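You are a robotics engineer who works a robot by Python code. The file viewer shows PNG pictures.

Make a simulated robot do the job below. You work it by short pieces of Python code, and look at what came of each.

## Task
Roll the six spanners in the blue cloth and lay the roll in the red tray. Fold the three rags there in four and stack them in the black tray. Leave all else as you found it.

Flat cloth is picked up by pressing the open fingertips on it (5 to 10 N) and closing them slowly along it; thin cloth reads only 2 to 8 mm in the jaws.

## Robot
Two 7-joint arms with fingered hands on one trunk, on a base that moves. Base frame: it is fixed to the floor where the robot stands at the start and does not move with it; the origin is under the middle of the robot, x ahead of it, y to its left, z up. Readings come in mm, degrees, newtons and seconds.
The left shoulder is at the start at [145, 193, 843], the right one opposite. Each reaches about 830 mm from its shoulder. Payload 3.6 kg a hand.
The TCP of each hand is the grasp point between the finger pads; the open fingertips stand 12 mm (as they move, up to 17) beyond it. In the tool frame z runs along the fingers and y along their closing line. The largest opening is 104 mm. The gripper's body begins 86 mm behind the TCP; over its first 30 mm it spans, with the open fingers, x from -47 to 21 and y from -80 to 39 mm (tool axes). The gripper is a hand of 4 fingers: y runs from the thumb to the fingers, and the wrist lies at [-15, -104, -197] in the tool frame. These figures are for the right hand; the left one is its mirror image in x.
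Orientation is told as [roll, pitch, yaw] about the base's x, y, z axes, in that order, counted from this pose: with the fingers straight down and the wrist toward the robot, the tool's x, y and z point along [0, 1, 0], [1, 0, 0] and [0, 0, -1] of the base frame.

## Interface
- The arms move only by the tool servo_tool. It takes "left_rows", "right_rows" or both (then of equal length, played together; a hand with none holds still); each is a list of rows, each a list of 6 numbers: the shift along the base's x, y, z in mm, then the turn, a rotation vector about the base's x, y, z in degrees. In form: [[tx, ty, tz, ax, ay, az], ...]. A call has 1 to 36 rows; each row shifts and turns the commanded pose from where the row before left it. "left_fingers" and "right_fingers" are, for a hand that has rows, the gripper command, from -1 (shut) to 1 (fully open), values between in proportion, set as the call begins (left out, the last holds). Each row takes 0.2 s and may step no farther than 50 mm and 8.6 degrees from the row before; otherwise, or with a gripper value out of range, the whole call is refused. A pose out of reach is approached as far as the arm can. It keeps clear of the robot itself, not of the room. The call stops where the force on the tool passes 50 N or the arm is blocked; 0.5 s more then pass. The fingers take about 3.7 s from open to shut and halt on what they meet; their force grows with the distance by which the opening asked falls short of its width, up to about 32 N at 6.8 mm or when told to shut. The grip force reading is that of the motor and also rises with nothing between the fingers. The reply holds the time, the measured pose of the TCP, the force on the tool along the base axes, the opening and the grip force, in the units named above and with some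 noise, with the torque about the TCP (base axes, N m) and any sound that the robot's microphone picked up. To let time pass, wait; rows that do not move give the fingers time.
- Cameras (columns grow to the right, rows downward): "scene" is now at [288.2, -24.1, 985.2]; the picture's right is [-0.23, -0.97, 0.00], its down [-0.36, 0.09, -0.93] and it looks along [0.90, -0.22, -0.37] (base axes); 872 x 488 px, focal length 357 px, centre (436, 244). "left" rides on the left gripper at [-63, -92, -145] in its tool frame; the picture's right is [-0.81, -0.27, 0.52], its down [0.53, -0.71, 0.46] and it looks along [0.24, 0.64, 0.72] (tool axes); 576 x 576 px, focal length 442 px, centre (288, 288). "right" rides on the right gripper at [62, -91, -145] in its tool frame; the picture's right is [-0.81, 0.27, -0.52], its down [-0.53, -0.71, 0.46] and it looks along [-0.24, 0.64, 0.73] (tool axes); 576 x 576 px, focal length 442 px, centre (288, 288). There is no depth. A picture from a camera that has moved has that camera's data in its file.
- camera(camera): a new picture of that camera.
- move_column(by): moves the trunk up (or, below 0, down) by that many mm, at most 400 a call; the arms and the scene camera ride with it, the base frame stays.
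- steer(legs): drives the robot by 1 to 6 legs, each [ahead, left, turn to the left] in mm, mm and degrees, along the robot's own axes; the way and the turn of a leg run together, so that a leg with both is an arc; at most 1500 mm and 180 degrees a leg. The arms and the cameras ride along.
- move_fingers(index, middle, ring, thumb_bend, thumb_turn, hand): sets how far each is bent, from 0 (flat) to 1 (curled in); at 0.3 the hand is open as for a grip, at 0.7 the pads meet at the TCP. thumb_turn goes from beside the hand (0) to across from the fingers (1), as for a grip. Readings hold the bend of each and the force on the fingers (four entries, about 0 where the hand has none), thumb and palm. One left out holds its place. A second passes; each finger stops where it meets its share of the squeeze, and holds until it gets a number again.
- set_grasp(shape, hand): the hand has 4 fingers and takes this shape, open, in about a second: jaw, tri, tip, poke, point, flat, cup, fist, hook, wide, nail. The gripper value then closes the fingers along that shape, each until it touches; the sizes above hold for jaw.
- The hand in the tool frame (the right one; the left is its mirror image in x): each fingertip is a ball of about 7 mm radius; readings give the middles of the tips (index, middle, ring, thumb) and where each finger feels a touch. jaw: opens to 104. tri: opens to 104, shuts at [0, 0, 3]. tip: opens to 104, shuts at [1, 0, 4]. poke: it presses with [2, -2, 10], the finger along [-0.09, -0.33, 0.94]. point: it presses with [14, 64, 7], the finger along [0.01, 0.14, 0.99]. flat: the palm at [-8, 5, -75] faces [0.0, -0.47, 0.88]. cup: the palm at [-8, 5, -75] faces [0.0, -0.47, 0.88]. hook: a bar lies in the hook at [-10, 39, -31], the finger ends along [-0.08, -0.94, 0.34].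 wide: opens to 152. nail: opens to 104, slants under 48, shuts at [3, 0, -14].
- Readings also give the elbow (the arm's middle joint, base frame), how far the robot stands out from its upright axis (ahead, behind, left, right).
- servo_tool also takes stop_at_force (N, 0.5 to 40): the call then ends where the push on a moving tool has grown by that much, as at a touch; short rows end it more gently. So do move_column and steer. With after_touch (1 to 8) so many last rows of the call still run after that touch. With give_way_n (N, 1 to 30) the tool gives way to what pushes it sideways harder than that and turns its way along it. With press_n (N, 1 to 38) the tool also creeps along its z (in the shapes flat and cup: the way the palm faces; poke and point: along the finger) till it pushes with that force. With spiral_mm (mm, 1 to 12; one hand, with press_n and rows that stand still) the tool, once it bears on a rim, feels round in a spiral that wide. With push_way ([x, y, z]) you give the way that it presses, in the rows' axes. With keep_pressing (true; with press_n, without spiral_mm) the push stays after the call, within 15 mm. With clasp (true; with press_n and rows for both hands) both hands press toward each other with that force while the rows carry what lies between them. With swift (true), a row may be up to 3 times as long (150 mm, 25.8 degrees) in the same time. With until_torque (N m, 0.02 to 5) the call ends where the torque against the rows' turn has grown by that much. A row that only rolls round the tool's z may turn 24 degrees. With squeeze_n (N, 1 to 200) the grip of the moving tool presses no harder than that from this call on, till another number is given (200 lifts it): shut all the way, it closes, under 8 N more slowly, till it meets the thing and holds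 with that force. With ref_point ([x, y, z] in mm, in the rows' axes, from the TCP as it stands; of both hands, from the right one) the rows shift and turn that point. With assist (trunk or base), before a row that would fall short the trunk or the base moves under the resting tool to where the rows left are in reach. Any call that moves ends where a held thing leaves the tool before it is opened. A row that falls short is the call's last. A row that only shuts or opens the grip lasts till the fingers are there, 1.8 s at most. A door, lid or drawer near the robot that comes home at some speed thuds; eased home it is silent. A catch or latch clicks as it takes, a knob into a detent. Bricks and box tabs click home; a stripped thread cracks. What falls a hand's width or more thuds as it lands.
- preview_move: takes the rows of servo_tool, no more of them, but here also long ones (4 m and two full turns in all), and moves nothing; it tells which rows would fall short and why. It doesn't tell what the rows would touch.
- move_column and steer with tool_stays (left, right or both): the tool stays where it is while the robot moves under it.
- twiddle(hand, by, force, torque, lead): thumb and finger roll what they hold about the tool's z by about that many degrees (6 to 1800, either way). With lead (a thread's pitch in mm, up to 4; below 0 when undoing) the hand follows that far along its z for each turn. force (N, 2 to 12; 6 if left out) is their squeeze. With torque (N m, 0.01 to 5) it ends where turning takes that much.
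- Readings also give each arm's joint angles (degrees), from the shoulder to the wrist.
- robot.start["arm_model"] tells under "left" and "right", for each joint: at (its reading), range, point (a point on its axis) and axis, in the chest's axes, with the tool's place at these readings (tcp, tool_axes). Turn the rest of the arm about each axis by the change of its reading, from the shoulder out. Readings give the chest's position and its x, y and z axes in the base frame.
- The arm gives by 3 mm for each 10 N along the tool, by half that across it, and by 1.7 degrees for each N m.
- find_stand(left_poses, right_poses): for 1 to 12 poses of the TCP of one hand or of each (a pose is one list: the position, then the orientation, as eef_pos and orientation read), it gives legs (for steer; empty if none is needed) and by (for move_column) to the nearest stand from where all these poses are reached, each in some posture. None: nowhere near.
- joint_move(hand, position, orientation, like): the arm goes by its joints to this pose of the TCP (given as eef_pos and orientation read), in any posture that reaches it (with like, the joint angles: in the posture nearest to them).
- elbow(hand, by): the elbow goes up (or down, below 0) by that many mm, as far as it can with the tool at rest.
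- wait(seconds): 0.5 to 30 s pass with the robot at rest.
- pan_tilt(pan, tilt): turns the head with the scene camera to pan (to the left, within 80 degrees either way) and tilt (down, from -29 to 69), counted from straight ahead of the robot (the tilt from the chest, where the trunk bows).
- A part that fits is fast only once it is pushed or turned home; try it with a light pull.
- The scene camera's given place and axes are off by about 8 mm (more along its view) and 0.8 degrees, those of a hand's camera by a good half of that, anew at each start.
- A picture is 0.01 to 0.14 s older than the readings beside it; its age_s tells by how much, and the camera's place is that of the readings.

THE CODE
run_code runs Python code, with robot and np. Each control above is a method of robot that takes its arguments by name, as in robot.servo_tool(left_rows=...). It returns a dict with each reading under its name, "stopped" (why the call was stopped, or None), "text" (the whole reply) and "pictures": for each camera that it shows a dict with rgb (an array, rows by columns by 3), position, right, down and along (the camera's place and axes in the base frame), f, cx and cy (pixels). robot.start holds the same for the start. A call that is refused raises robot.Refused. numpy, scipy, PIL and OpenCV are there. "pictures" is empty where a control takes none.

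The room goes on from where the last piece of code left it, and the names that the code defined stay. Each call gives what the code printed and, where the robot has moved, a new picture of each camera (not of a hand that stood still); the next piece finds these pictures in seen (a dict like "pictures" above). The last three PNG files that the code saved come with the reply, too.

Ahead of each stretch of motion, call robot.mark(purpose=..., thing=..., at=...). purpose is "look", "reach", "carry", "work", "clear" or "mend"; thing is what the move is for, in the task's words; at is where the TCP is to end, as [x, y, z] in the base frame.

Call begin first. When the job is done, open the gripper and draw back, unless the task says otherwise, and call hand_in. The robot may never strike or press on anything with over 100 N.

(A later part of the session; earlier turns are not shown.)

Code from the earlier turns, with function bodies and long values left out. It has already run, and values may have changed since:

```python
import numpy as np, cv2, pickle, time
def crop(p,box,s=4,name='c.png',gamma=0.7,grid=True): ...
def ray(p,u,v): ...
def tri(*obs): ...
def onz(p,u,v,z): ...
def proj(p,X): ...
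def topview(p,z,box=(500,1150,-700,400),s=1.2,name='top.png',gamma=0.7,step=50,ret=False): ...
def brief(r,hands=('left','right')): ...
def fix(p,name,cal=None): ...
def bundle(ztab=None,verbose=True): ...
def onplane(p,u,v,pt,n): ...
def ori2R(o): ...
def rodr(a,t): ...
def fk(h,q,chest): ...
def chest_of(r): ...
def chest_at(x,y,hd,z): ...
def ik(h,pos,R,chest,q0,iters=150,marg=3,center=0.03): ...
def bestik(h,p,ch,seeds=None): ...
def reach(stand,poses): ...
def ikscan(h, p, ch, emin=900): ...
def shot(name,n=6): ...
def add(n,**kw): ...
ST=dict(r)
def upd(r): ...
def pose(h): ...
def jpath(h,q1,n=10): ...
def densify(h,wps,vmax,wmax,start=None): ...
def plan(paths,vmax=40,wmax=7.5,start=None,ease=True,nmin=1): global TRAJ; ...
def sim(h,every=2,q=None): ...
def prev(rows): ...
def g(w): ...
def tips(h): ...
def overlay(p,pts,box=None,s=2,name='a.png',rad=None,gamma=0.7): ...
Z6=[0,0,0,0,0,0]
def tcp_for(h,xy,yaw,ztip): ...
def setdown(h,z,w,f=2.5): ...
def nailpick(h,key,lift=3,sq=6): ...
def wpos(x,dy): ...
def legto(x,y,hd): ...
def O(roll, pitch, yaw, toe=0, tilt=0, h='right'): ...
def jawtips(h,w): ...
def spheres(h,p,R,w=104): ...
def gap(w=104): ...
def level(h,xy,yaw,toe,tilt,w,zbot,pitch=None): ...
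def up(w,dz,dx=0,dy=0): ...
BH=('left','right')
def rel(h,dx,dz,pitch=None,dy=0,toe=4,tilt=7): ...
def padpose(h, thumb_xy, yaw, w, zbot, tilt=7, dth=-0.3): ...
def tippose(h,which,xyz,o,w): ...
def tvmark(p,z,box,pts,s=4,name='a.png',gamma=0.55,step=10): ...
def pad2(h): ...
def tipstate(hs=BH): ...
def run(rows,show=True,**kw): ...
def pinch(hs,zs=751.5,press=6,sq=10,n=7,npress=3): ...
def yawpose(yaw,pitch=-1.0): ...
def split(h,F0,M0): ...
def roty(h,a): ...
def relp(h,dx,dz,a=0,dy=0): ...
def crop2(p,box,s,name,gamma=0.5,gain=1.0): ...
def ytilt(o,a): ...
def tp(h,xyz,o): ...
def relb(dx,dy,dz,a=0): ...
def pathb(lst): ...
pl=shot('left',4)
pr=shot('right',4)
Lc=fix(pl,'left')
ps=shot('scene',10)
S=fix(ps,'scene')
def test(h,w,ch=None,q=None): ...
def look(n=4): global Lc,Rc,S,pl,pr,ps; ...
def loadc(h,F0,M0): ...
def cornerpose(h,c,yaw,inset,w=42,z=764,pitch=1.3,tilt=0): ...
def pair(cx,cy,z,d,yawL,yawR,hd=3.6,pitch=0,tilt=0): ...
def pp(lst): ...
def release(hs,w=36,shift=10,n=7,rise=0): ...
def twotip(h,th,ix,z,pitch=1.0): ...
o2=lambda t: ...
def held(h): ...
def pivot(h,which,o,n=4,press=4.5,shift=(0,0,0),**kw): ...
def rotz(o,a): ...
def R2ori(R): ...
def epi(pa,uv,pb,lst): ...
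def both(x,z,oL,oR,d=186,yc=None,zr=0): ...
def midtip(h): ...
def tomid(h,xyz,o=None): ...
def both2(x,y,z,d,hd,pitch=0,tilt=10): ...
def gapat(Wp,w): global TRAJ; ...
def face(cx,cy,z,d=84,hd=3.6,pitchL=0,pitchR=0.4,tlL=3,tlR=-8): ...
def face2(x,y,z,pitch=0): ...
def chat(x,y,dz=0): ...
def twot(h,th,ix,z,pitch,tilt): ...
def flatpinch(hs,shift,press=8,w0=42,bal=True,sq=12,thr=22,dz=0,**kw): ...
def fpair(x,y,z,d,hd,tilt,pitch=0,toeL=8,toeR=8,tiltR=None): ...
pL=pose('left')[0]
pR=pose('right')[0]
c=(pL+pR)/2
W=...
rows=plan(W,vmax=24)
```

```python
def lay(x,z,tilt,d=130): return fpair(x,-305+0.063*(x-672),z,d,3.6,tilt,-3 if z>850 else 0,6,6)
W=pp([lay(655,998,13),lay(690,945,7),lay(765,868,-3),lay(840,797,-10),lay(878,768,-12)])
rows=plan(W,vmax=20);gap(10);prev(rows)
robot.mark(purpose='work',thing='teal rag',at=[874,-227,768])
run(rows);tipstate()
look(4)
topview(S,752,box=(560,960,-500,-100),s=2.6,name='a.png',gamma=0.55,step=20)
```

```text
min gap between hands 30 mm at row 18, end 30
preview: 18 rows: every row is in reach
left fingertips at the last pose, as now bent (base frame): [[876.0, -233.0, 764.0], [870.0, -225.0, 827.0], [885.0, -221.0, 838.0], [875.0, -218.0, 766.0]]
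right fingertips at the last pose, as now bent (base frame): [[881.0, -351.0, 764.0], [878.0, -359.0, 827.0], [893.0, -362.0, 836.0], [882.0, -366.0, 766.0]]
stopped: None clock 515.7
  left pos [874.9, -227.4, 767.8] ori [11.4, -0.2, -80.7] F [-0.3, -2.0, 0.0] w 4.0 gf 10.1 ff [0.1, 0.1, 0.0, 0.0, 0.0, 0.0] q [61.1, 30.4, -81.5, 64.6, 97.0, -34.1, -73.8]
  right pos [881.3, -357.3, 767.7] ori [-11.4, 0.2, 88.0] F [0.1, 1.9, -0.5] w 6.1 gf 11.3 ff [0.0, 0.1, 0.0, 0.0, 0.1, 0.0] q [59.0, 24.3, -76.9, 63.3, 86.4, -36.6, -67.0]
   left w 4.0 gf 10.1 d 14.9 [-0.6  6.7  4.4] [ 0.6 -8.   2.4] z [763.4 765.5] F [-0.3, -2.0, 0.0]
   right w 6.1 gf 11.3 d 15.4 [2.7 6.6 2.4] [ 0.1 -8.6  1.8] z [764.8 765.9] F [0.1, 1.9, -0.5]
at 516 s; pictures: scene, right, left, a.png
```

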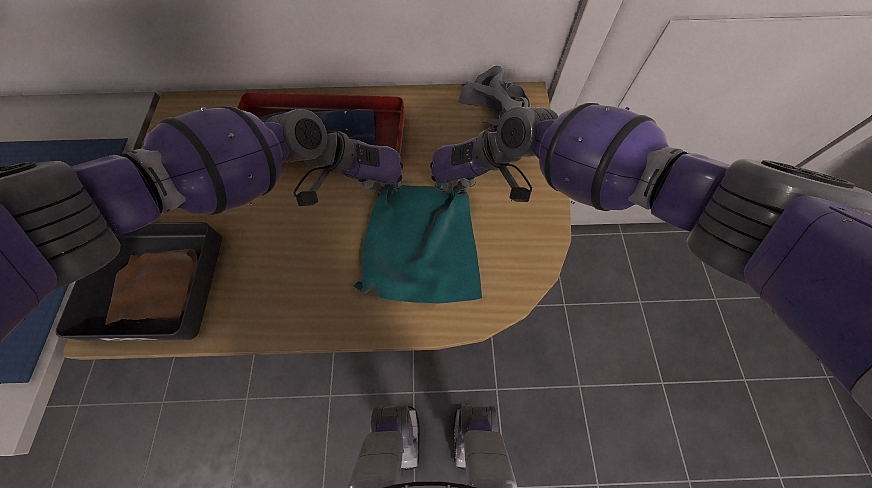

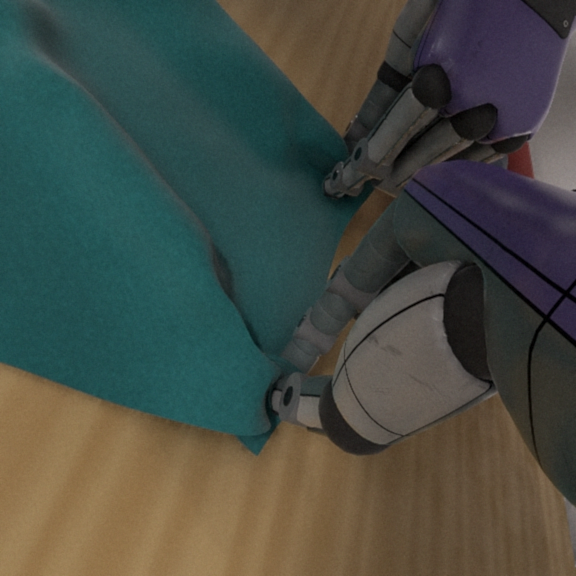

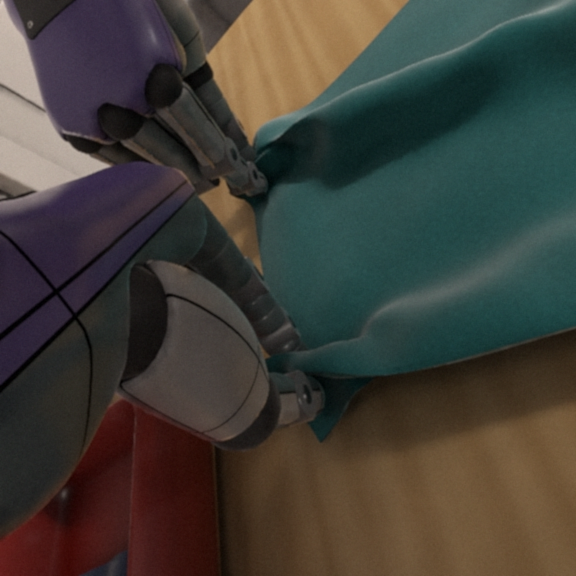

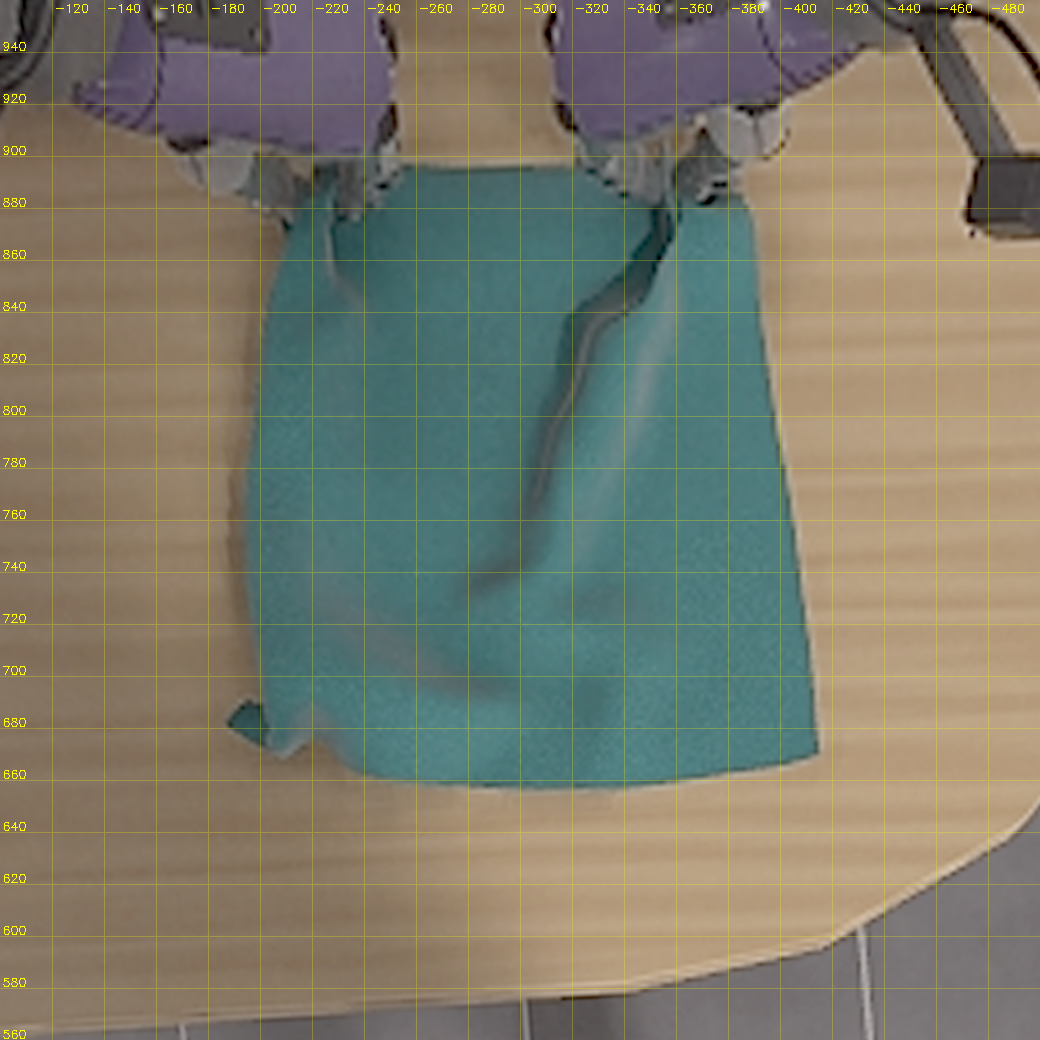

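```python
def strokeopen(hs,shift=24,w=44,press=3.2,dz=-4):
    run({h+'_rows':[[0,0,dz,0,0,0],Z6] for h in hs},press_n=press,push_way=[0,0,-1],show=False);tipstate(hs)
    rows={};n=8
    for h in hs:
        y=pose(h)[1][:,1].copy();y[2]=0;y/=np.linalg.norm(y);s=shift[h] if isinstance(shift,dict) else shift
        rows[h+'_rows']=[list(-y*s/n)+[0,0,0]]*n
    run(rows,press_n=press,push_way=[0,0,-1],show=False,**{h+'_fingers':g(w) for h in hs});tipstate(hs)
    print([tips(h)[[0,3]].round(1) for h in hs])
robot.mark(purpose='work',thing='teal rag',at=[871,-204,762])
strokeopen(BH,shift={'left':26,'right':23})
look(3)
topview(S,752,box=(560,960,-500,-100),s=2.6,name='a.png',gamma=0.55,step=20)
```

```text
left w 3.8 gf 12.2 d 14.8 [-0.8  7.4  4.2] [ 1.1 -7.1  1.8] z [759.2 762. ] F [-0.7, -2.1, 4.5]
   right w 6.1 gf 12.3 d 15.1 [3.  6.5 3.4] [-0.1 -8.2  1.5] z [758.3 760.8] F [0.4, 2.5, 4.0]
   left w 37.8 gf 0.0 d 55.5 [ 0.  28.   3.6] [  0.  -27.5   3. ] z [759.4 759.9] F [-0.3, 0.4, 5.2]
   right w 26.0 gf 1.4 d 33.9 [ 0.4 19.8  3.9] [  0.1 -14.    1.6] z [757.9 760.1] F [-0.5, 1.5, 4.7]
[array([[ 875.9, -227.9,  759.4],
       [ 866.7, -173.2,  759.9]]), array([[ 881.2, -359.8,  757.9],
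       [ 879.8, -393.6,  760.1]])]
at 519 s; pictures: scene, right, left, a.png
```

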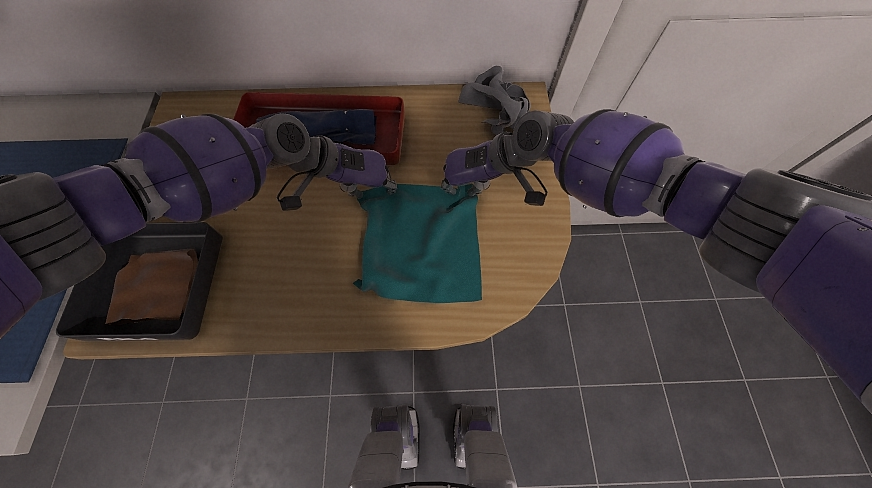

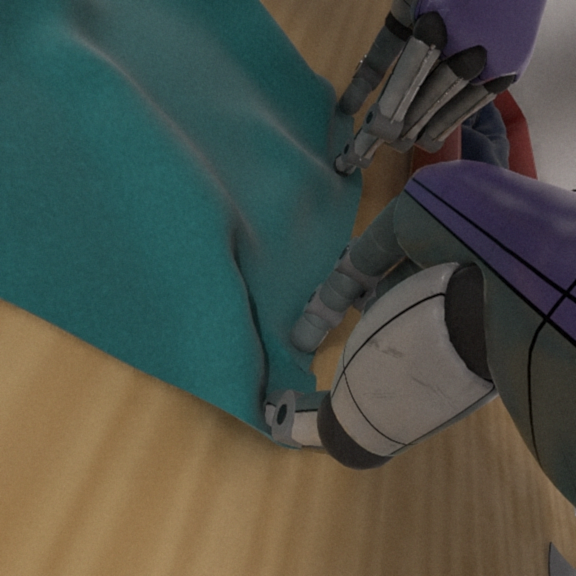

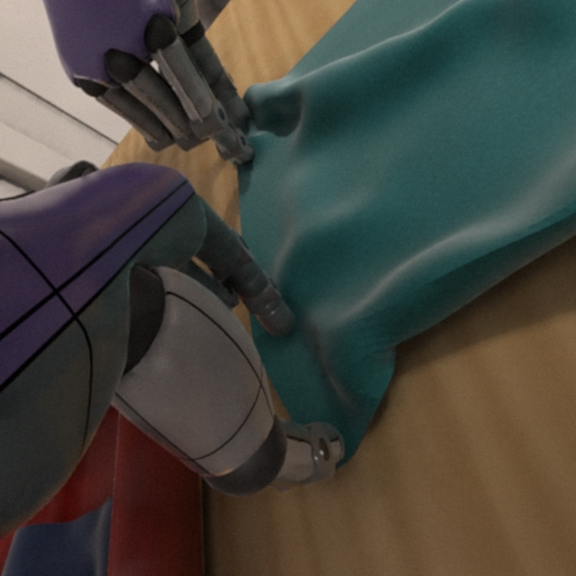

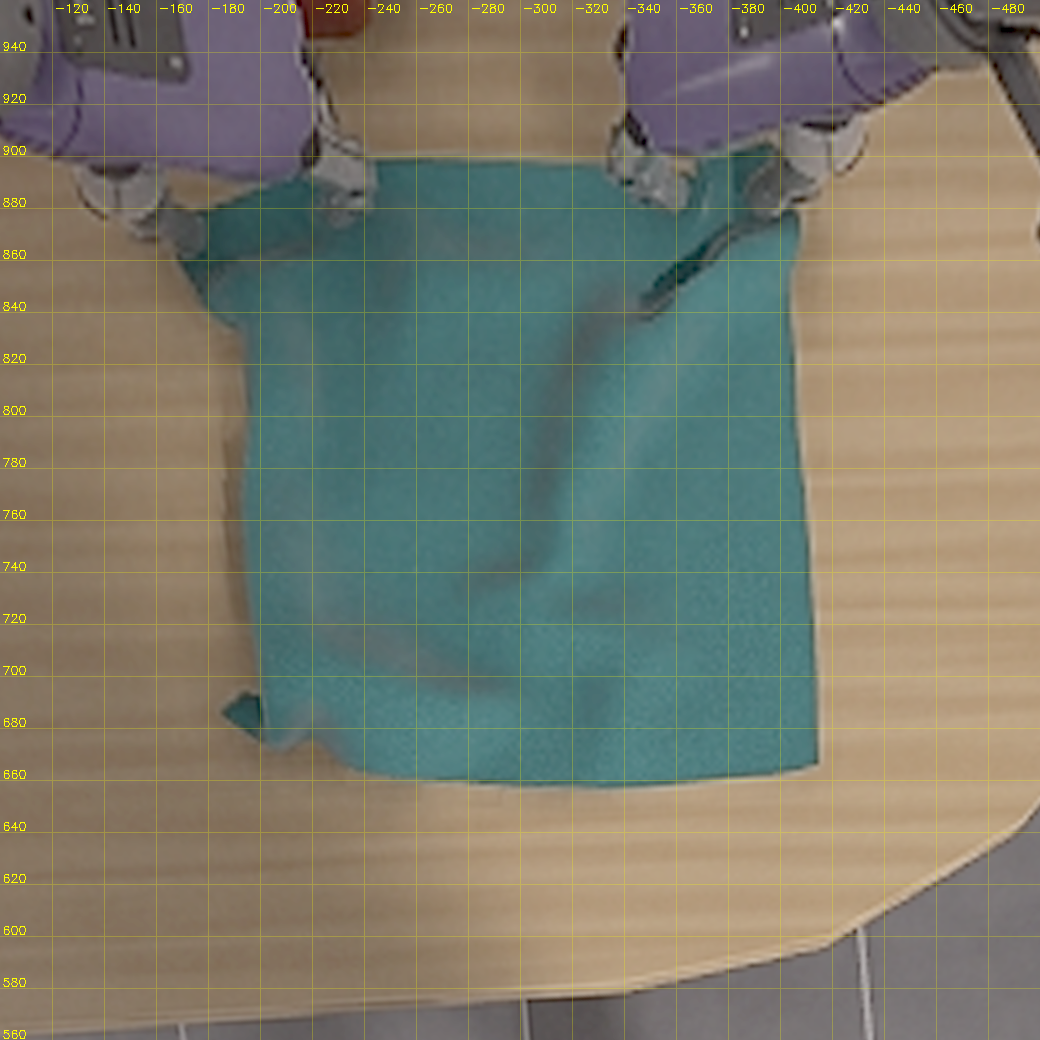

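```python
look(8)
crop2(pl,(300,150,576,480),3.6,'a.png',gamma=0.45,gain=1.3)
crop2(ps,(340,180,420,310),8,'b.png',gamma=0.45,gain=1.3)
crop2(pr,(180,200,380,470),4,'c.png',gamma=0.45,gain=1.3)
```

```text
at 519 s; pictures: a.png, b.png, c.png
```

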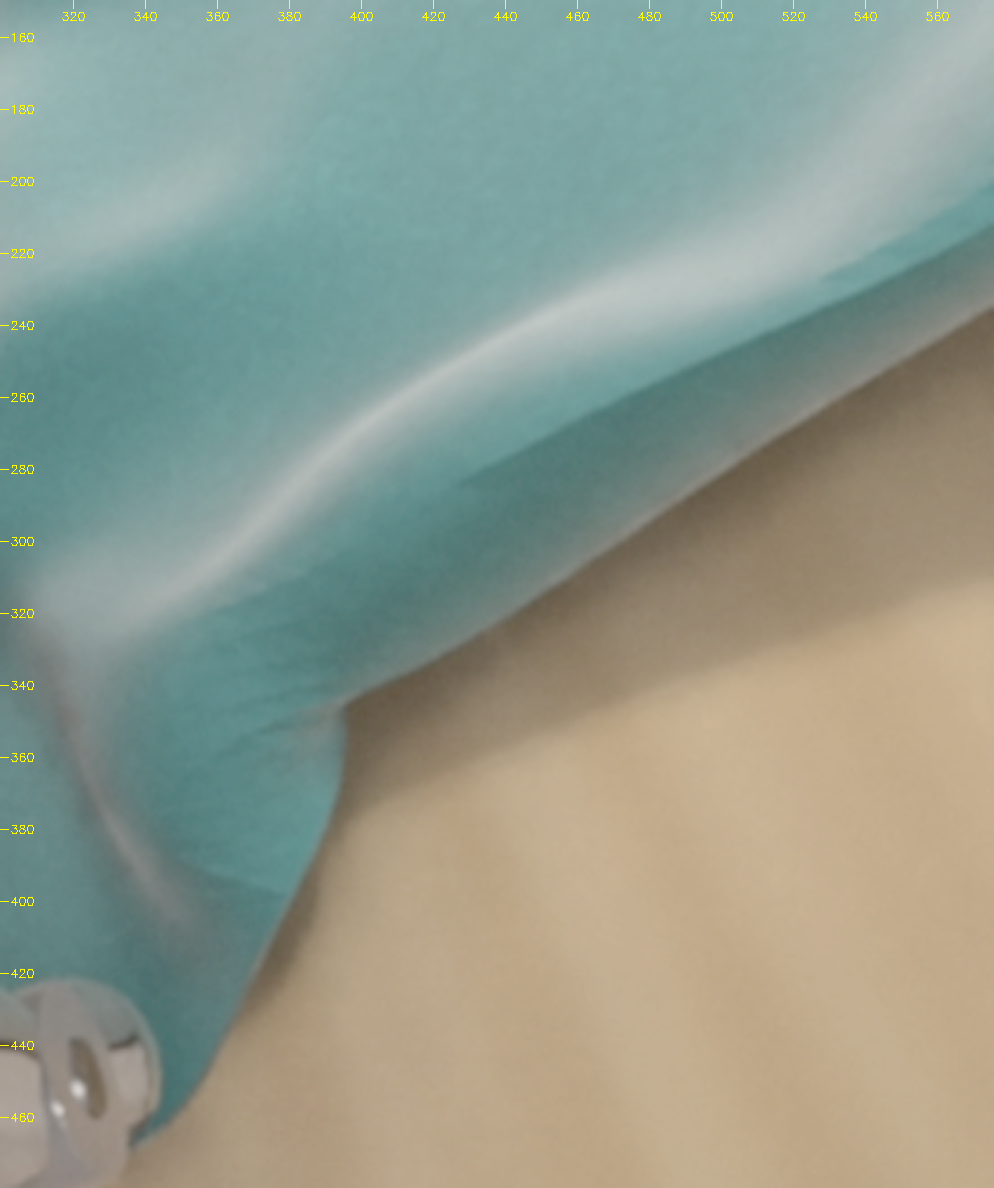

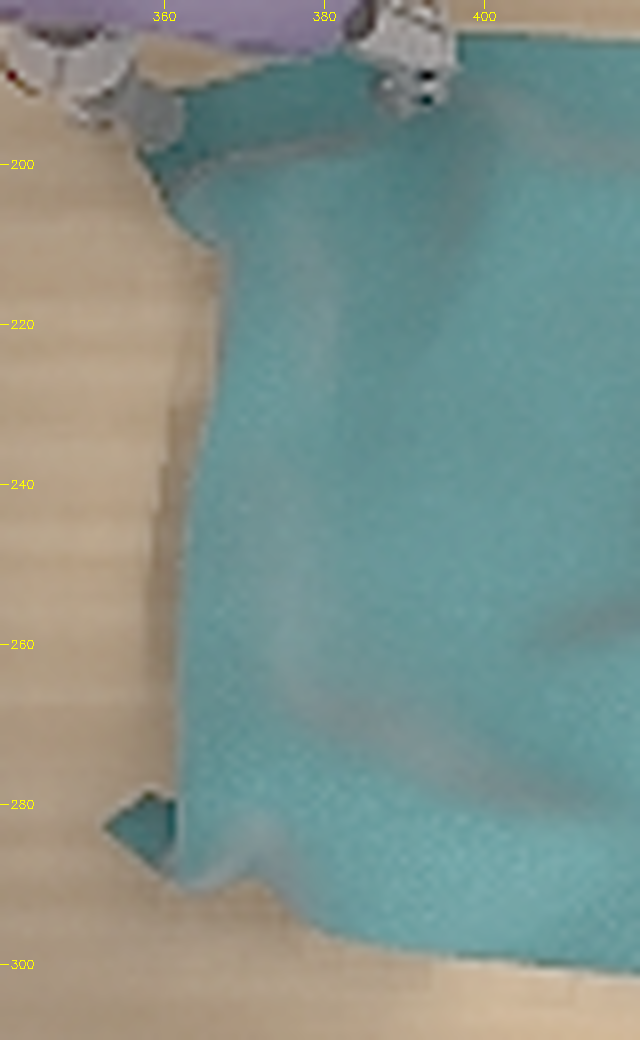

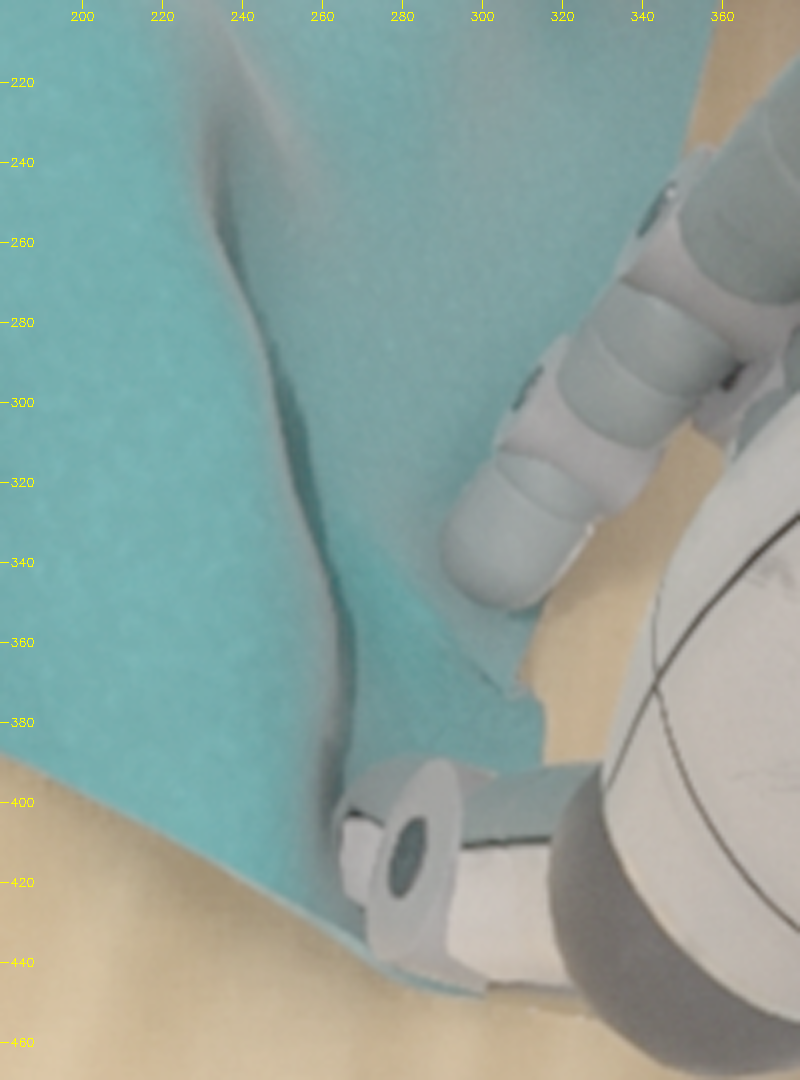

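```python
robot.mark(purpose='work',thing='teal rag',at=[896,-400,766])
pivot('right','thumb',O(0,-11,88,0,-11.5),n=6,press=4.0,shift=(16,-22,0),push_way=[0,0,-1]);tipstate(['right']);print(tips('right')[[0,3]].round(1))
pL=pose('left')[0];oL=list(ST['left_orientation'])
TL=tippose('left','thumb',[683,-193,764],O(0,-12,0,0,12,'left'),42)
WL=[list(pL+[-2,2,25])+oL,[815,-180,815]+O(0,-4,-52,0,-2,'left'),up(TL,45,25,6)[:3]+O(0,-10,-14,0,9,'left'),up(TL,14)]
rows=plan({'left':WL},vmax=26,wmax=7.3);gap(44);prev(rows)
robot.mark(purpose='reach',thing='teal rag corner',at=[round(v) for v in TL[:3]])
run(rows);tipstate()
look(4)
topview(S,752,box=(560,960,-500,-100),s=2.6,name='a.png',gamma=0.55,step=20)
tvmark(Lc,754,(630,790,-280,-130),tips('left')[[0,3]],s=6,name='b.png',step=20);
```

```text
right w 40.5 gf 0.2 d 51.9 [ 0.3 29.3  3.6] [  0.2 -22.6   1.4] z [767.5 759.8] F [-0.4, 5.5, 7.1]
[[ 898.5 -370.6  767.5]
 [ 896.3 -421.9  759.8]]
min gap between hands 108 mm at row 0, end 205
preview: 13 rows: every row is in reach
left fingertips at the last pose, as now bent (base frame): [[740.0, -193.0, 787.0], [698.0, -173.0, 828.0], [693.0, -156.0, 831.0], [683.0, -192.0, 776.0]]
stopped: None clock 525.1
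  left pos [710.4, -192.5, 785.1] ori [-12.0, -11.9, -0.1] F [-0.5, -0.1, 0.4] w 45.1 gf 0.1 ff [0.1, 0.1, 0.0, 0.1, 0.1, 0.0] q [-4.1, 37.3, -33.0, 113.5, -14.6, -35.5, 61.0]
   left w 45.1 gf 0.1 d 59.6 [-0.1 29.4  3.9] [  0.1 -30.2   2.8] z [787.4 776.2] F [-0.5, -0.1, 0.4]
   right w 45.4 gf 0.0 d 60.5 [ 0.3 29.3  3.6] [ -0.3 -31.2   3.4] z [769.  758.9] F [0.6, -4.3, 12.6]
at 525 s; pictures: scene, right, left, a.png, b.png
```

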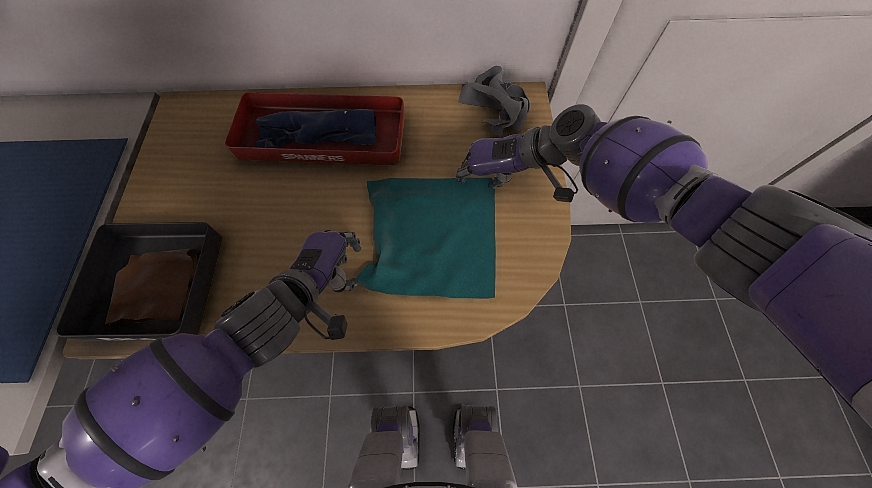

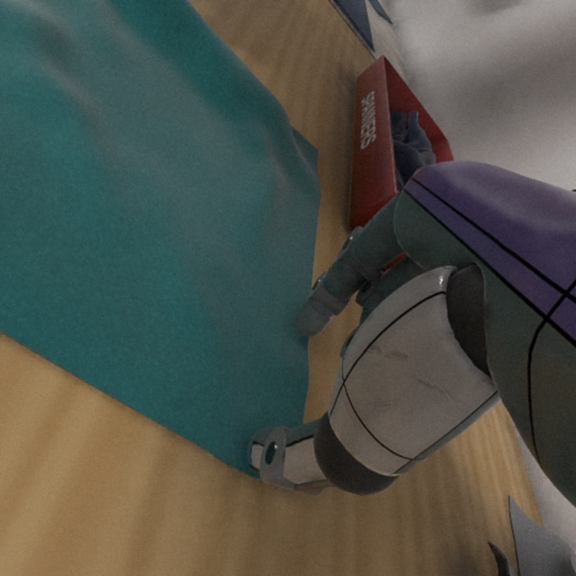

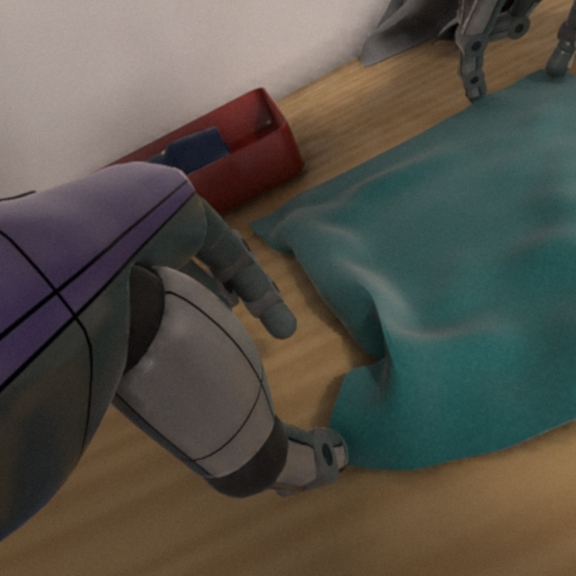

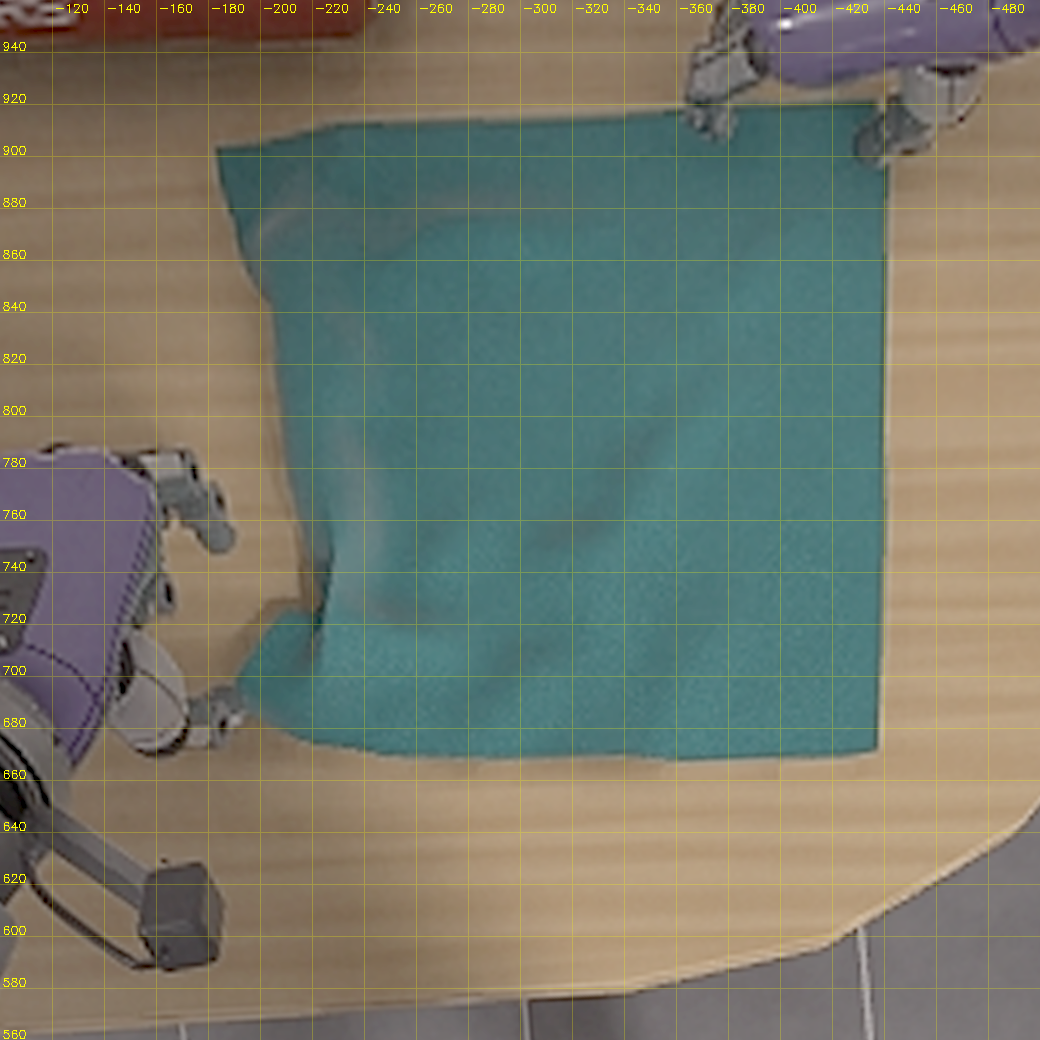

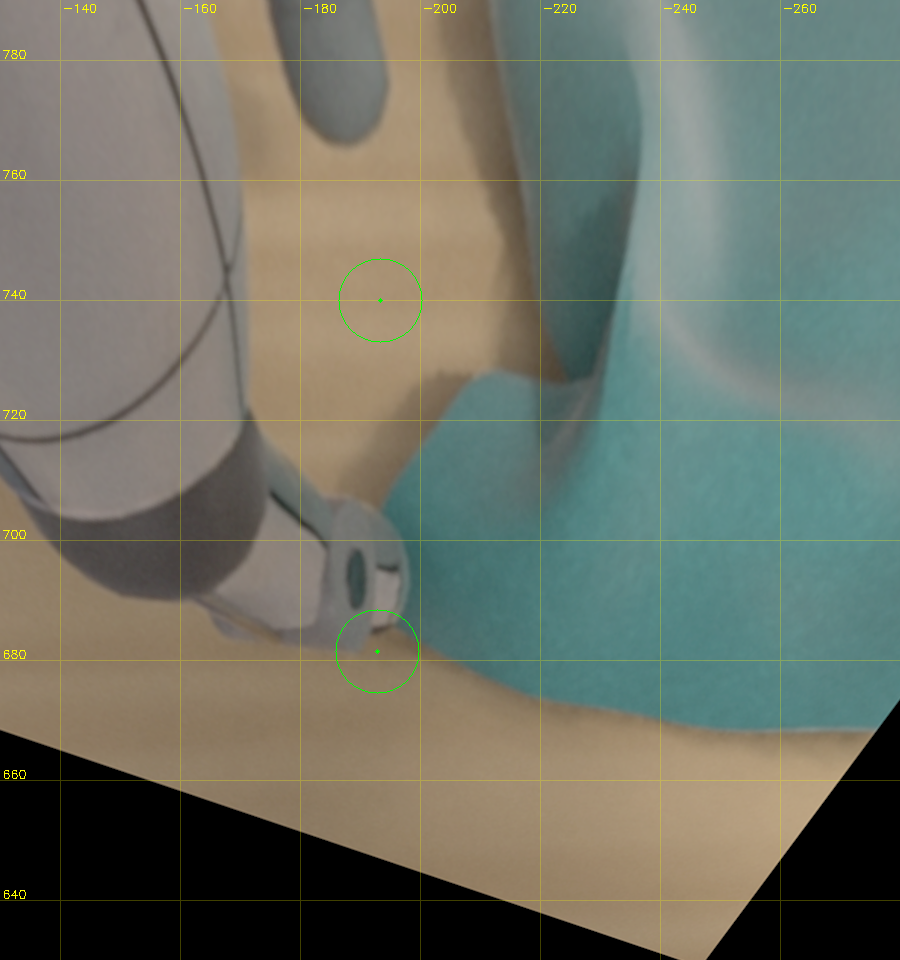

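```python
TL=tippose('left','thumb',[694,-207,762],O(0,-12,6,0,12,'left'),44)
rows=plan({'left':[up(TL,10,-2,3),TL]},vmax=14)
robot.mark(purpose='work',thing='teal rag corner',at=[round(TL[0]-26),round(TL[1]+10),round(TL[2]-3)])
run(rows,show=False)
run({'left_rows':[Z6]*2},press_n=3.5,push_way=[0,0,-1],show=False);tipstate(['left'])
run({'left_rows':[[-6.5,2.6,0,0,0,0]]*4},press_n=3.5,push_way=[0,0,-1],show=False);tipstate();print(tips('left')[[0,3]].round(1))
look(4)
topview(S,752,box=(560,960,-500,-100),s=2.6,name='a.png',gamma=0.55,step=20)
```

```text
left w 45.1 gf 0.1 d 59.6 [-0.1 29.4  3.9] [  0.1 -30.2   2.8] z [771.3 760. ] F [-0.9, 0.3, 3.2]
   left w 43.7 gf 0.1 d 57.5 [-0.1 29.4  3.9] [  0.1 -28.1   2.8] z [771.  760.1] F [1.2, -0.6, 4.6]
   right w 44.5 gf 0.0 d 59.1 [ 0.3 29.3  3.6] [ -0.5 -29.8   2.7] z [769.  759.7] F [0.4, -3.5, 11.8]
[[ 725.9 -190.3  771. ]
 [ 669.7 -196.   760.1]]
at 529 s; pictures: scene, left, a.png
```

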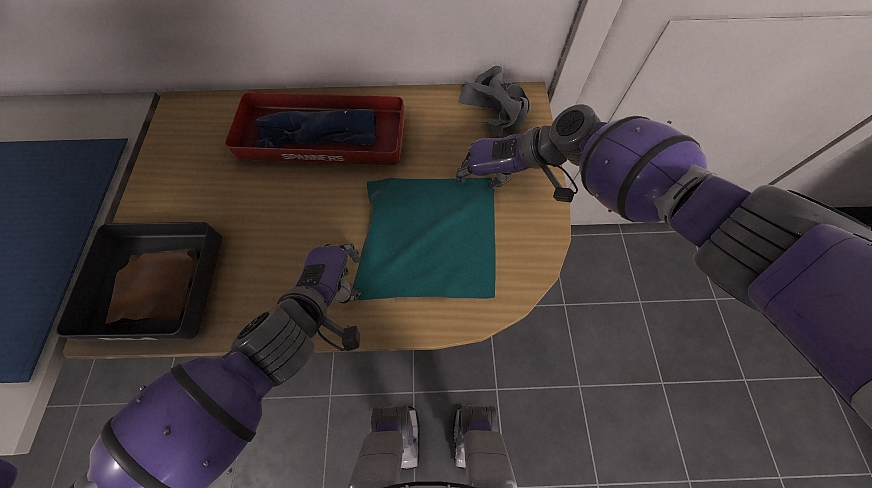

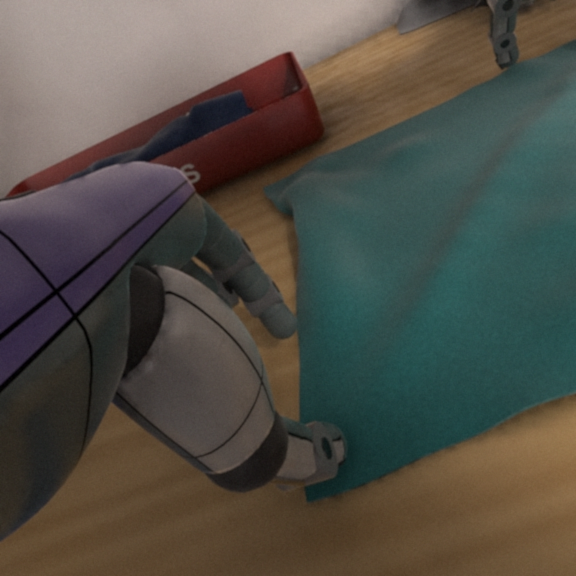

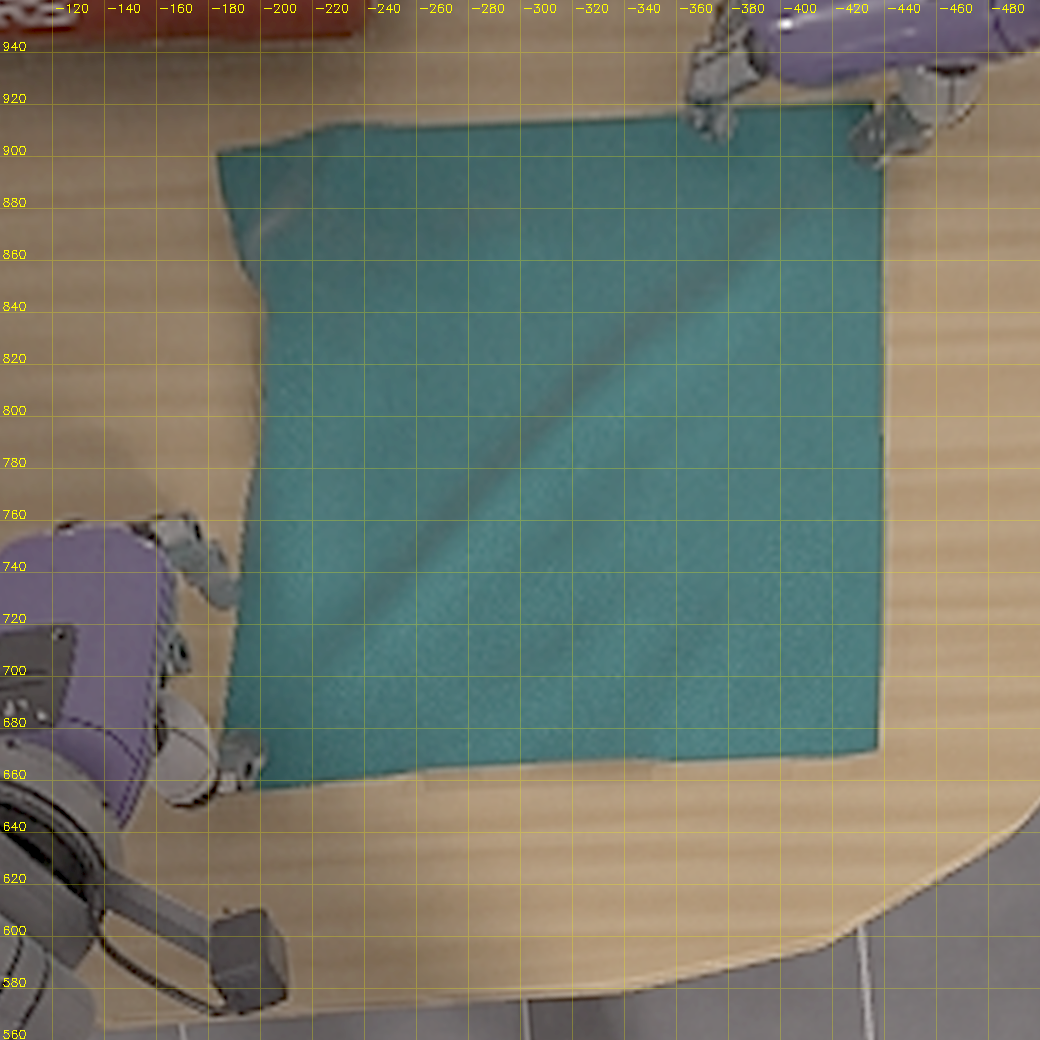

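```python
w=43
TL=tippose('left','mid',[784,-228,778],O(0,-0.3,3.6,0,10,'left'),w)
TR=tippose('right','mid',[795.5,-410,778],O(0,0.2,3.6,0,10,'right'),w)
pL=pose('left')[0];pR=pose('right')[0];oL=list(ST['left_orientation']);oR=list(ST['right_orientation'])
WL=[list(pL+[0,0,14])+oL,[722,-204,800]+O(0,-8,5,0,11,'left'),up(TL,22,-18,4),TL]
WR=[list(pR+[0,0,16])+oR,list(pR+[-25,0,42])+O(0,-6,62,0,-4),up(TR,25,22)[:3]+O(0,-1,24,0,6),TR]
rows=plan({'left':WL,'right':WR},vmax=22,wmax=7.3)
gap(44);prev(rows)
robot.mark(purpose='reach',thing='teal rag middle line',at=[round(v) for v in TL[:3]])
run(rows,left_fingers=g(42),right_fingers=g(42));tipstate()
look(4)
topview(S,752,box=(560,960,-500,-100),s=2.6,name='a.png',gamma=0.55,step=20)
tvmark(Lc,754,(700,940,-330,-150),tips('left')[[0,3]],s=4,name='b.png',step=20);
```

```text
min gap between hands 70 mm at row 13, end 70
preview: 13 rows: every row is in reach
left fingertips at the last pose, as now bent (base frame): [[812.0, -226.0, 777.0], [779.0, -210.0, 825.0], [774.0, -193.0, 830.0], [754.0, -229.0, 777.0]]
right fingertips at the last pose, as now bent (base frame): [[822.0, -406.0, 773.0], [790.0, -425.0, 821.0], [788.0, -443.0, 826.0], [763.0, -410.0, 773.0]]
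stopped: None clock 531.8
  left pos [783.4, -226.8, 780.1] ori [-10.1, -0.4, 3.6] F [-0.6, 0.0, 0.4] w 43.7 gf 0.0 ff [0.0, 0.0, 0.0, 0.1, 0.0, 0.1] q [16.2, 27.4, -38.8, 103.2, 2.4, -54.9, 51.2]
  right pos [793.7, -409.1, 776.8] ori [10.4, -0.5, 3.6] F [0.1, -0.5, -0.3] w 42.8 gf 0.1 ff [0.0, 0.0, 0.1, 0.0, 0.0, 0.0] q [20.1, 30.3, -45.1, 102.2, 2.6, -53.6, 56.7]
   left w 43.7 gf 0.0 d 56.8 [ 0.  28.7  4.4] [  0.1 -28.1   2.8] z [776.  777.1] F [-0.6, 0.0, 0.4]
   right w 42.8 gf 0.1 d 56.6 [-0.4 27.9  4.4] [  0.1 -28.7   3.8] z [772.6 772.8] F [0.1, -0.5, -0.3]
at 532 s; pictures: scene, right, left, a.png, b.png
```

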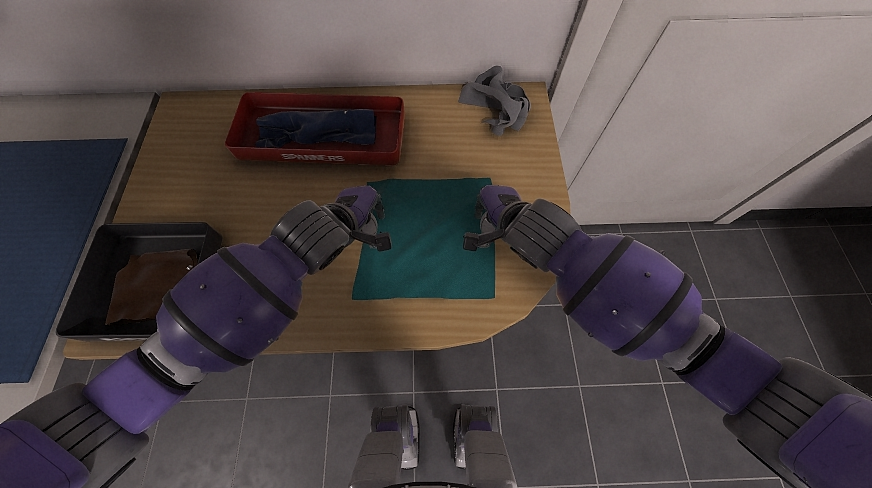

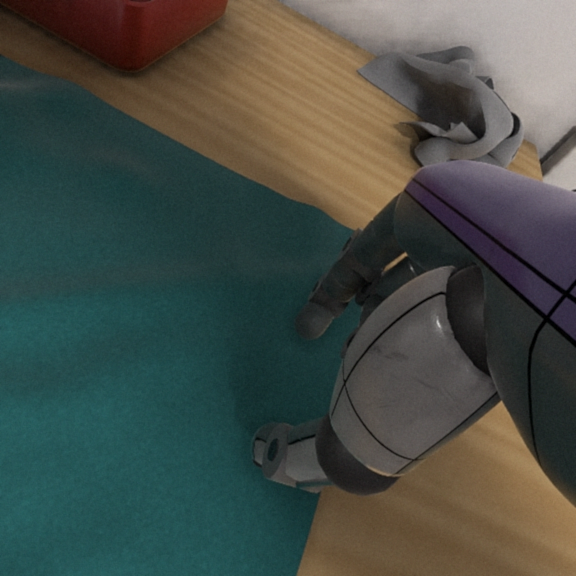

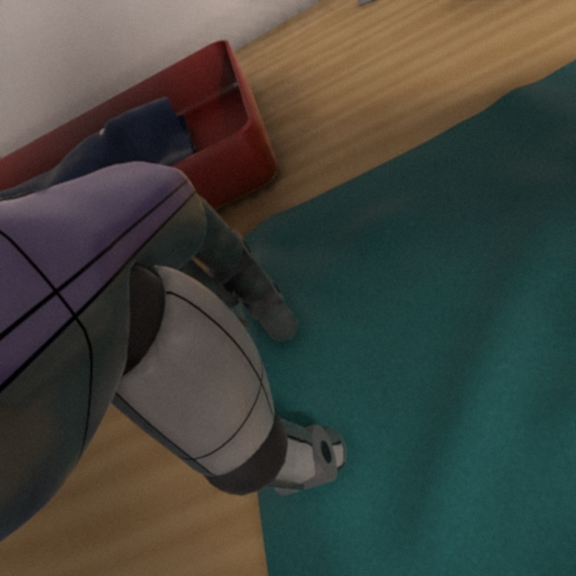

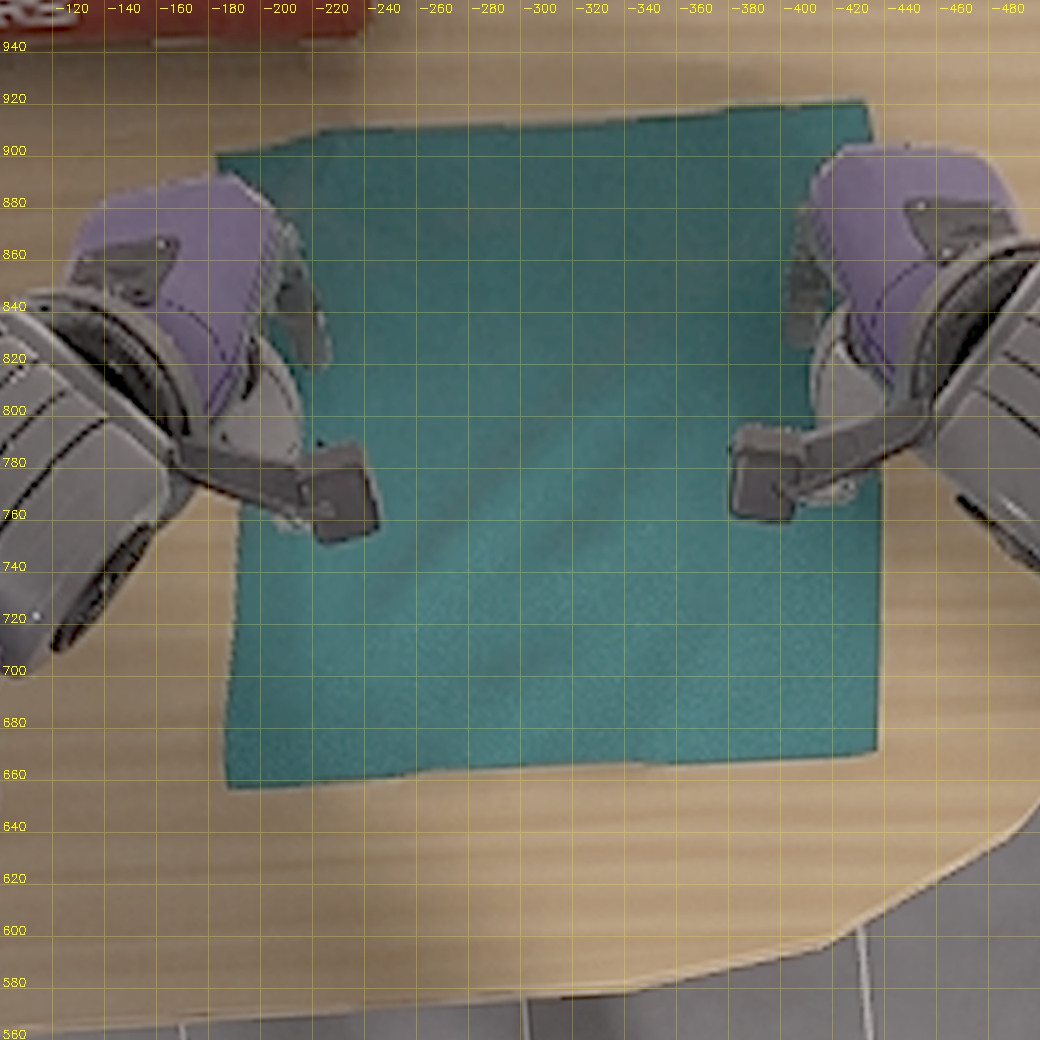

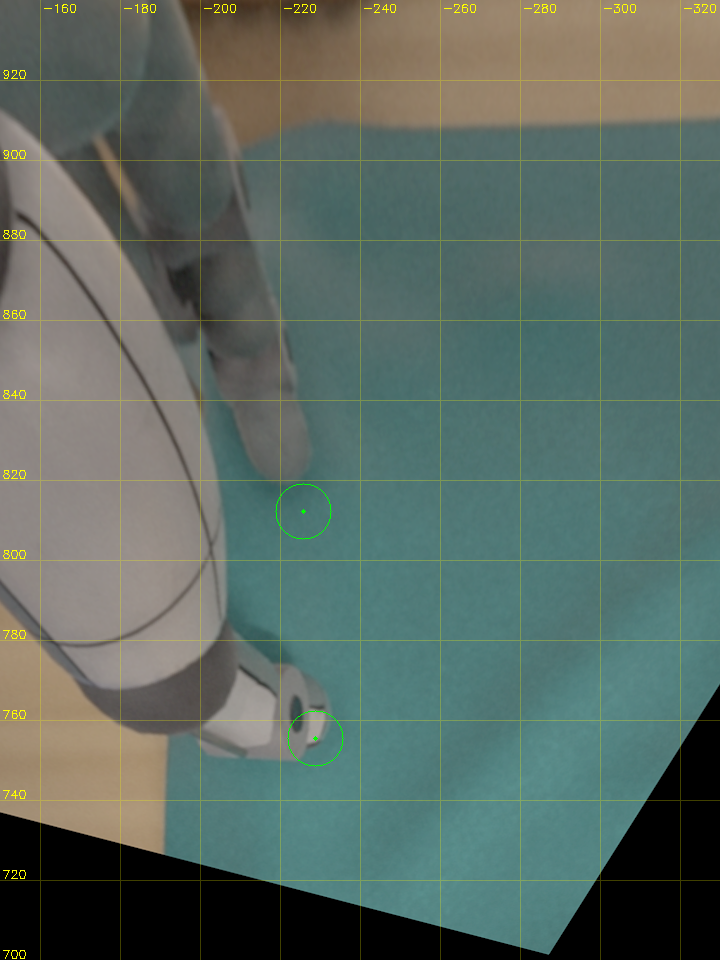

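```python
TL=tomid('left',[783,-226,762],O(0,-0.3,3.6,0,10,'left'));TR=tomid('right',[794.5,-410,762],O(0,0.2,3.6,0,10,'right'))
rows=plan({'left':[TL],'right':[TR]},vmax=10)
robot.mark(purpose='work',thing='teal rag',at=[round(v) for v in TL[:3]])
run(rows,show=False);print(tips('left')[[0,3]].round(1),tips('right')[[0,3]].round(1))
flatpinch(BH,shift=5,press=8,w0=43,push_way=[0,0,-1])
print(held('left'),held('right'),midtip('left'),midtip('right'))
look(3)
topview(S,752,box=(560,960,-500,-100),s=2.6,name='a.png',gamma=0.55,step=20)
```

```text
[[ 811.6 -224.8  761.6]
 [ 754.9 -228.   762.7]] [[ 822.2 -407.3  761.2]
 [ 765.7 -410.5  761.9]]
   load {'left': (-26, 10.6), 'right': (-12, 14.3)}
   load {'left': (6, 6.4), 'right': (-13, 5.8)}
   left w 30.4 gf 0.1 d 36.9 [-0.7 18.   2.3] [ -2.1 -18.9   1.9] z [759.1 759.7] F [-0.3, -0.6, 7.0]
   right w 41.4 gf 0.0 d 56.8 [-0.4 28.4  4.1] [ -0.2 -28.4   2.9] z [758.  759.2] F [-0.7, -1.5, 5.6]
   left w 6.5 gf 0.5 d 17.2 [-1.6  6.7  3.9] [  0.7 -10.2   1.8] z [758.2 760. ] F [-2.2, 0.5, 8.7]
   right w 5.0 gf 0.6 d 12.9 [2.1 3.9 2.2] [-1.7 -8.4  2.3] z [759.5 758.8] F [-1.1, -1.7, 9.1]
   left w 4.2 gf 11.7 d 14.3 [-1.   6.3  3.5] [-0.4 -7.8  1.3] z [758.5 760.6] F [-0.8, -1.3, 3.2]
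   right w 3.6 gf 12.0 d 10.8 [2.2 3.1 1.3] [-1.1 -7.1  2.1] z [760.1 758.8] F [-0.5, -0.3, 4.2]
True False [ 787.10332153 -227.55079873  759.5633057 ] [ 797.74724346 -408.89139192  759.42628935]
at 539 s; pictures: scene, right, left, a.png
```

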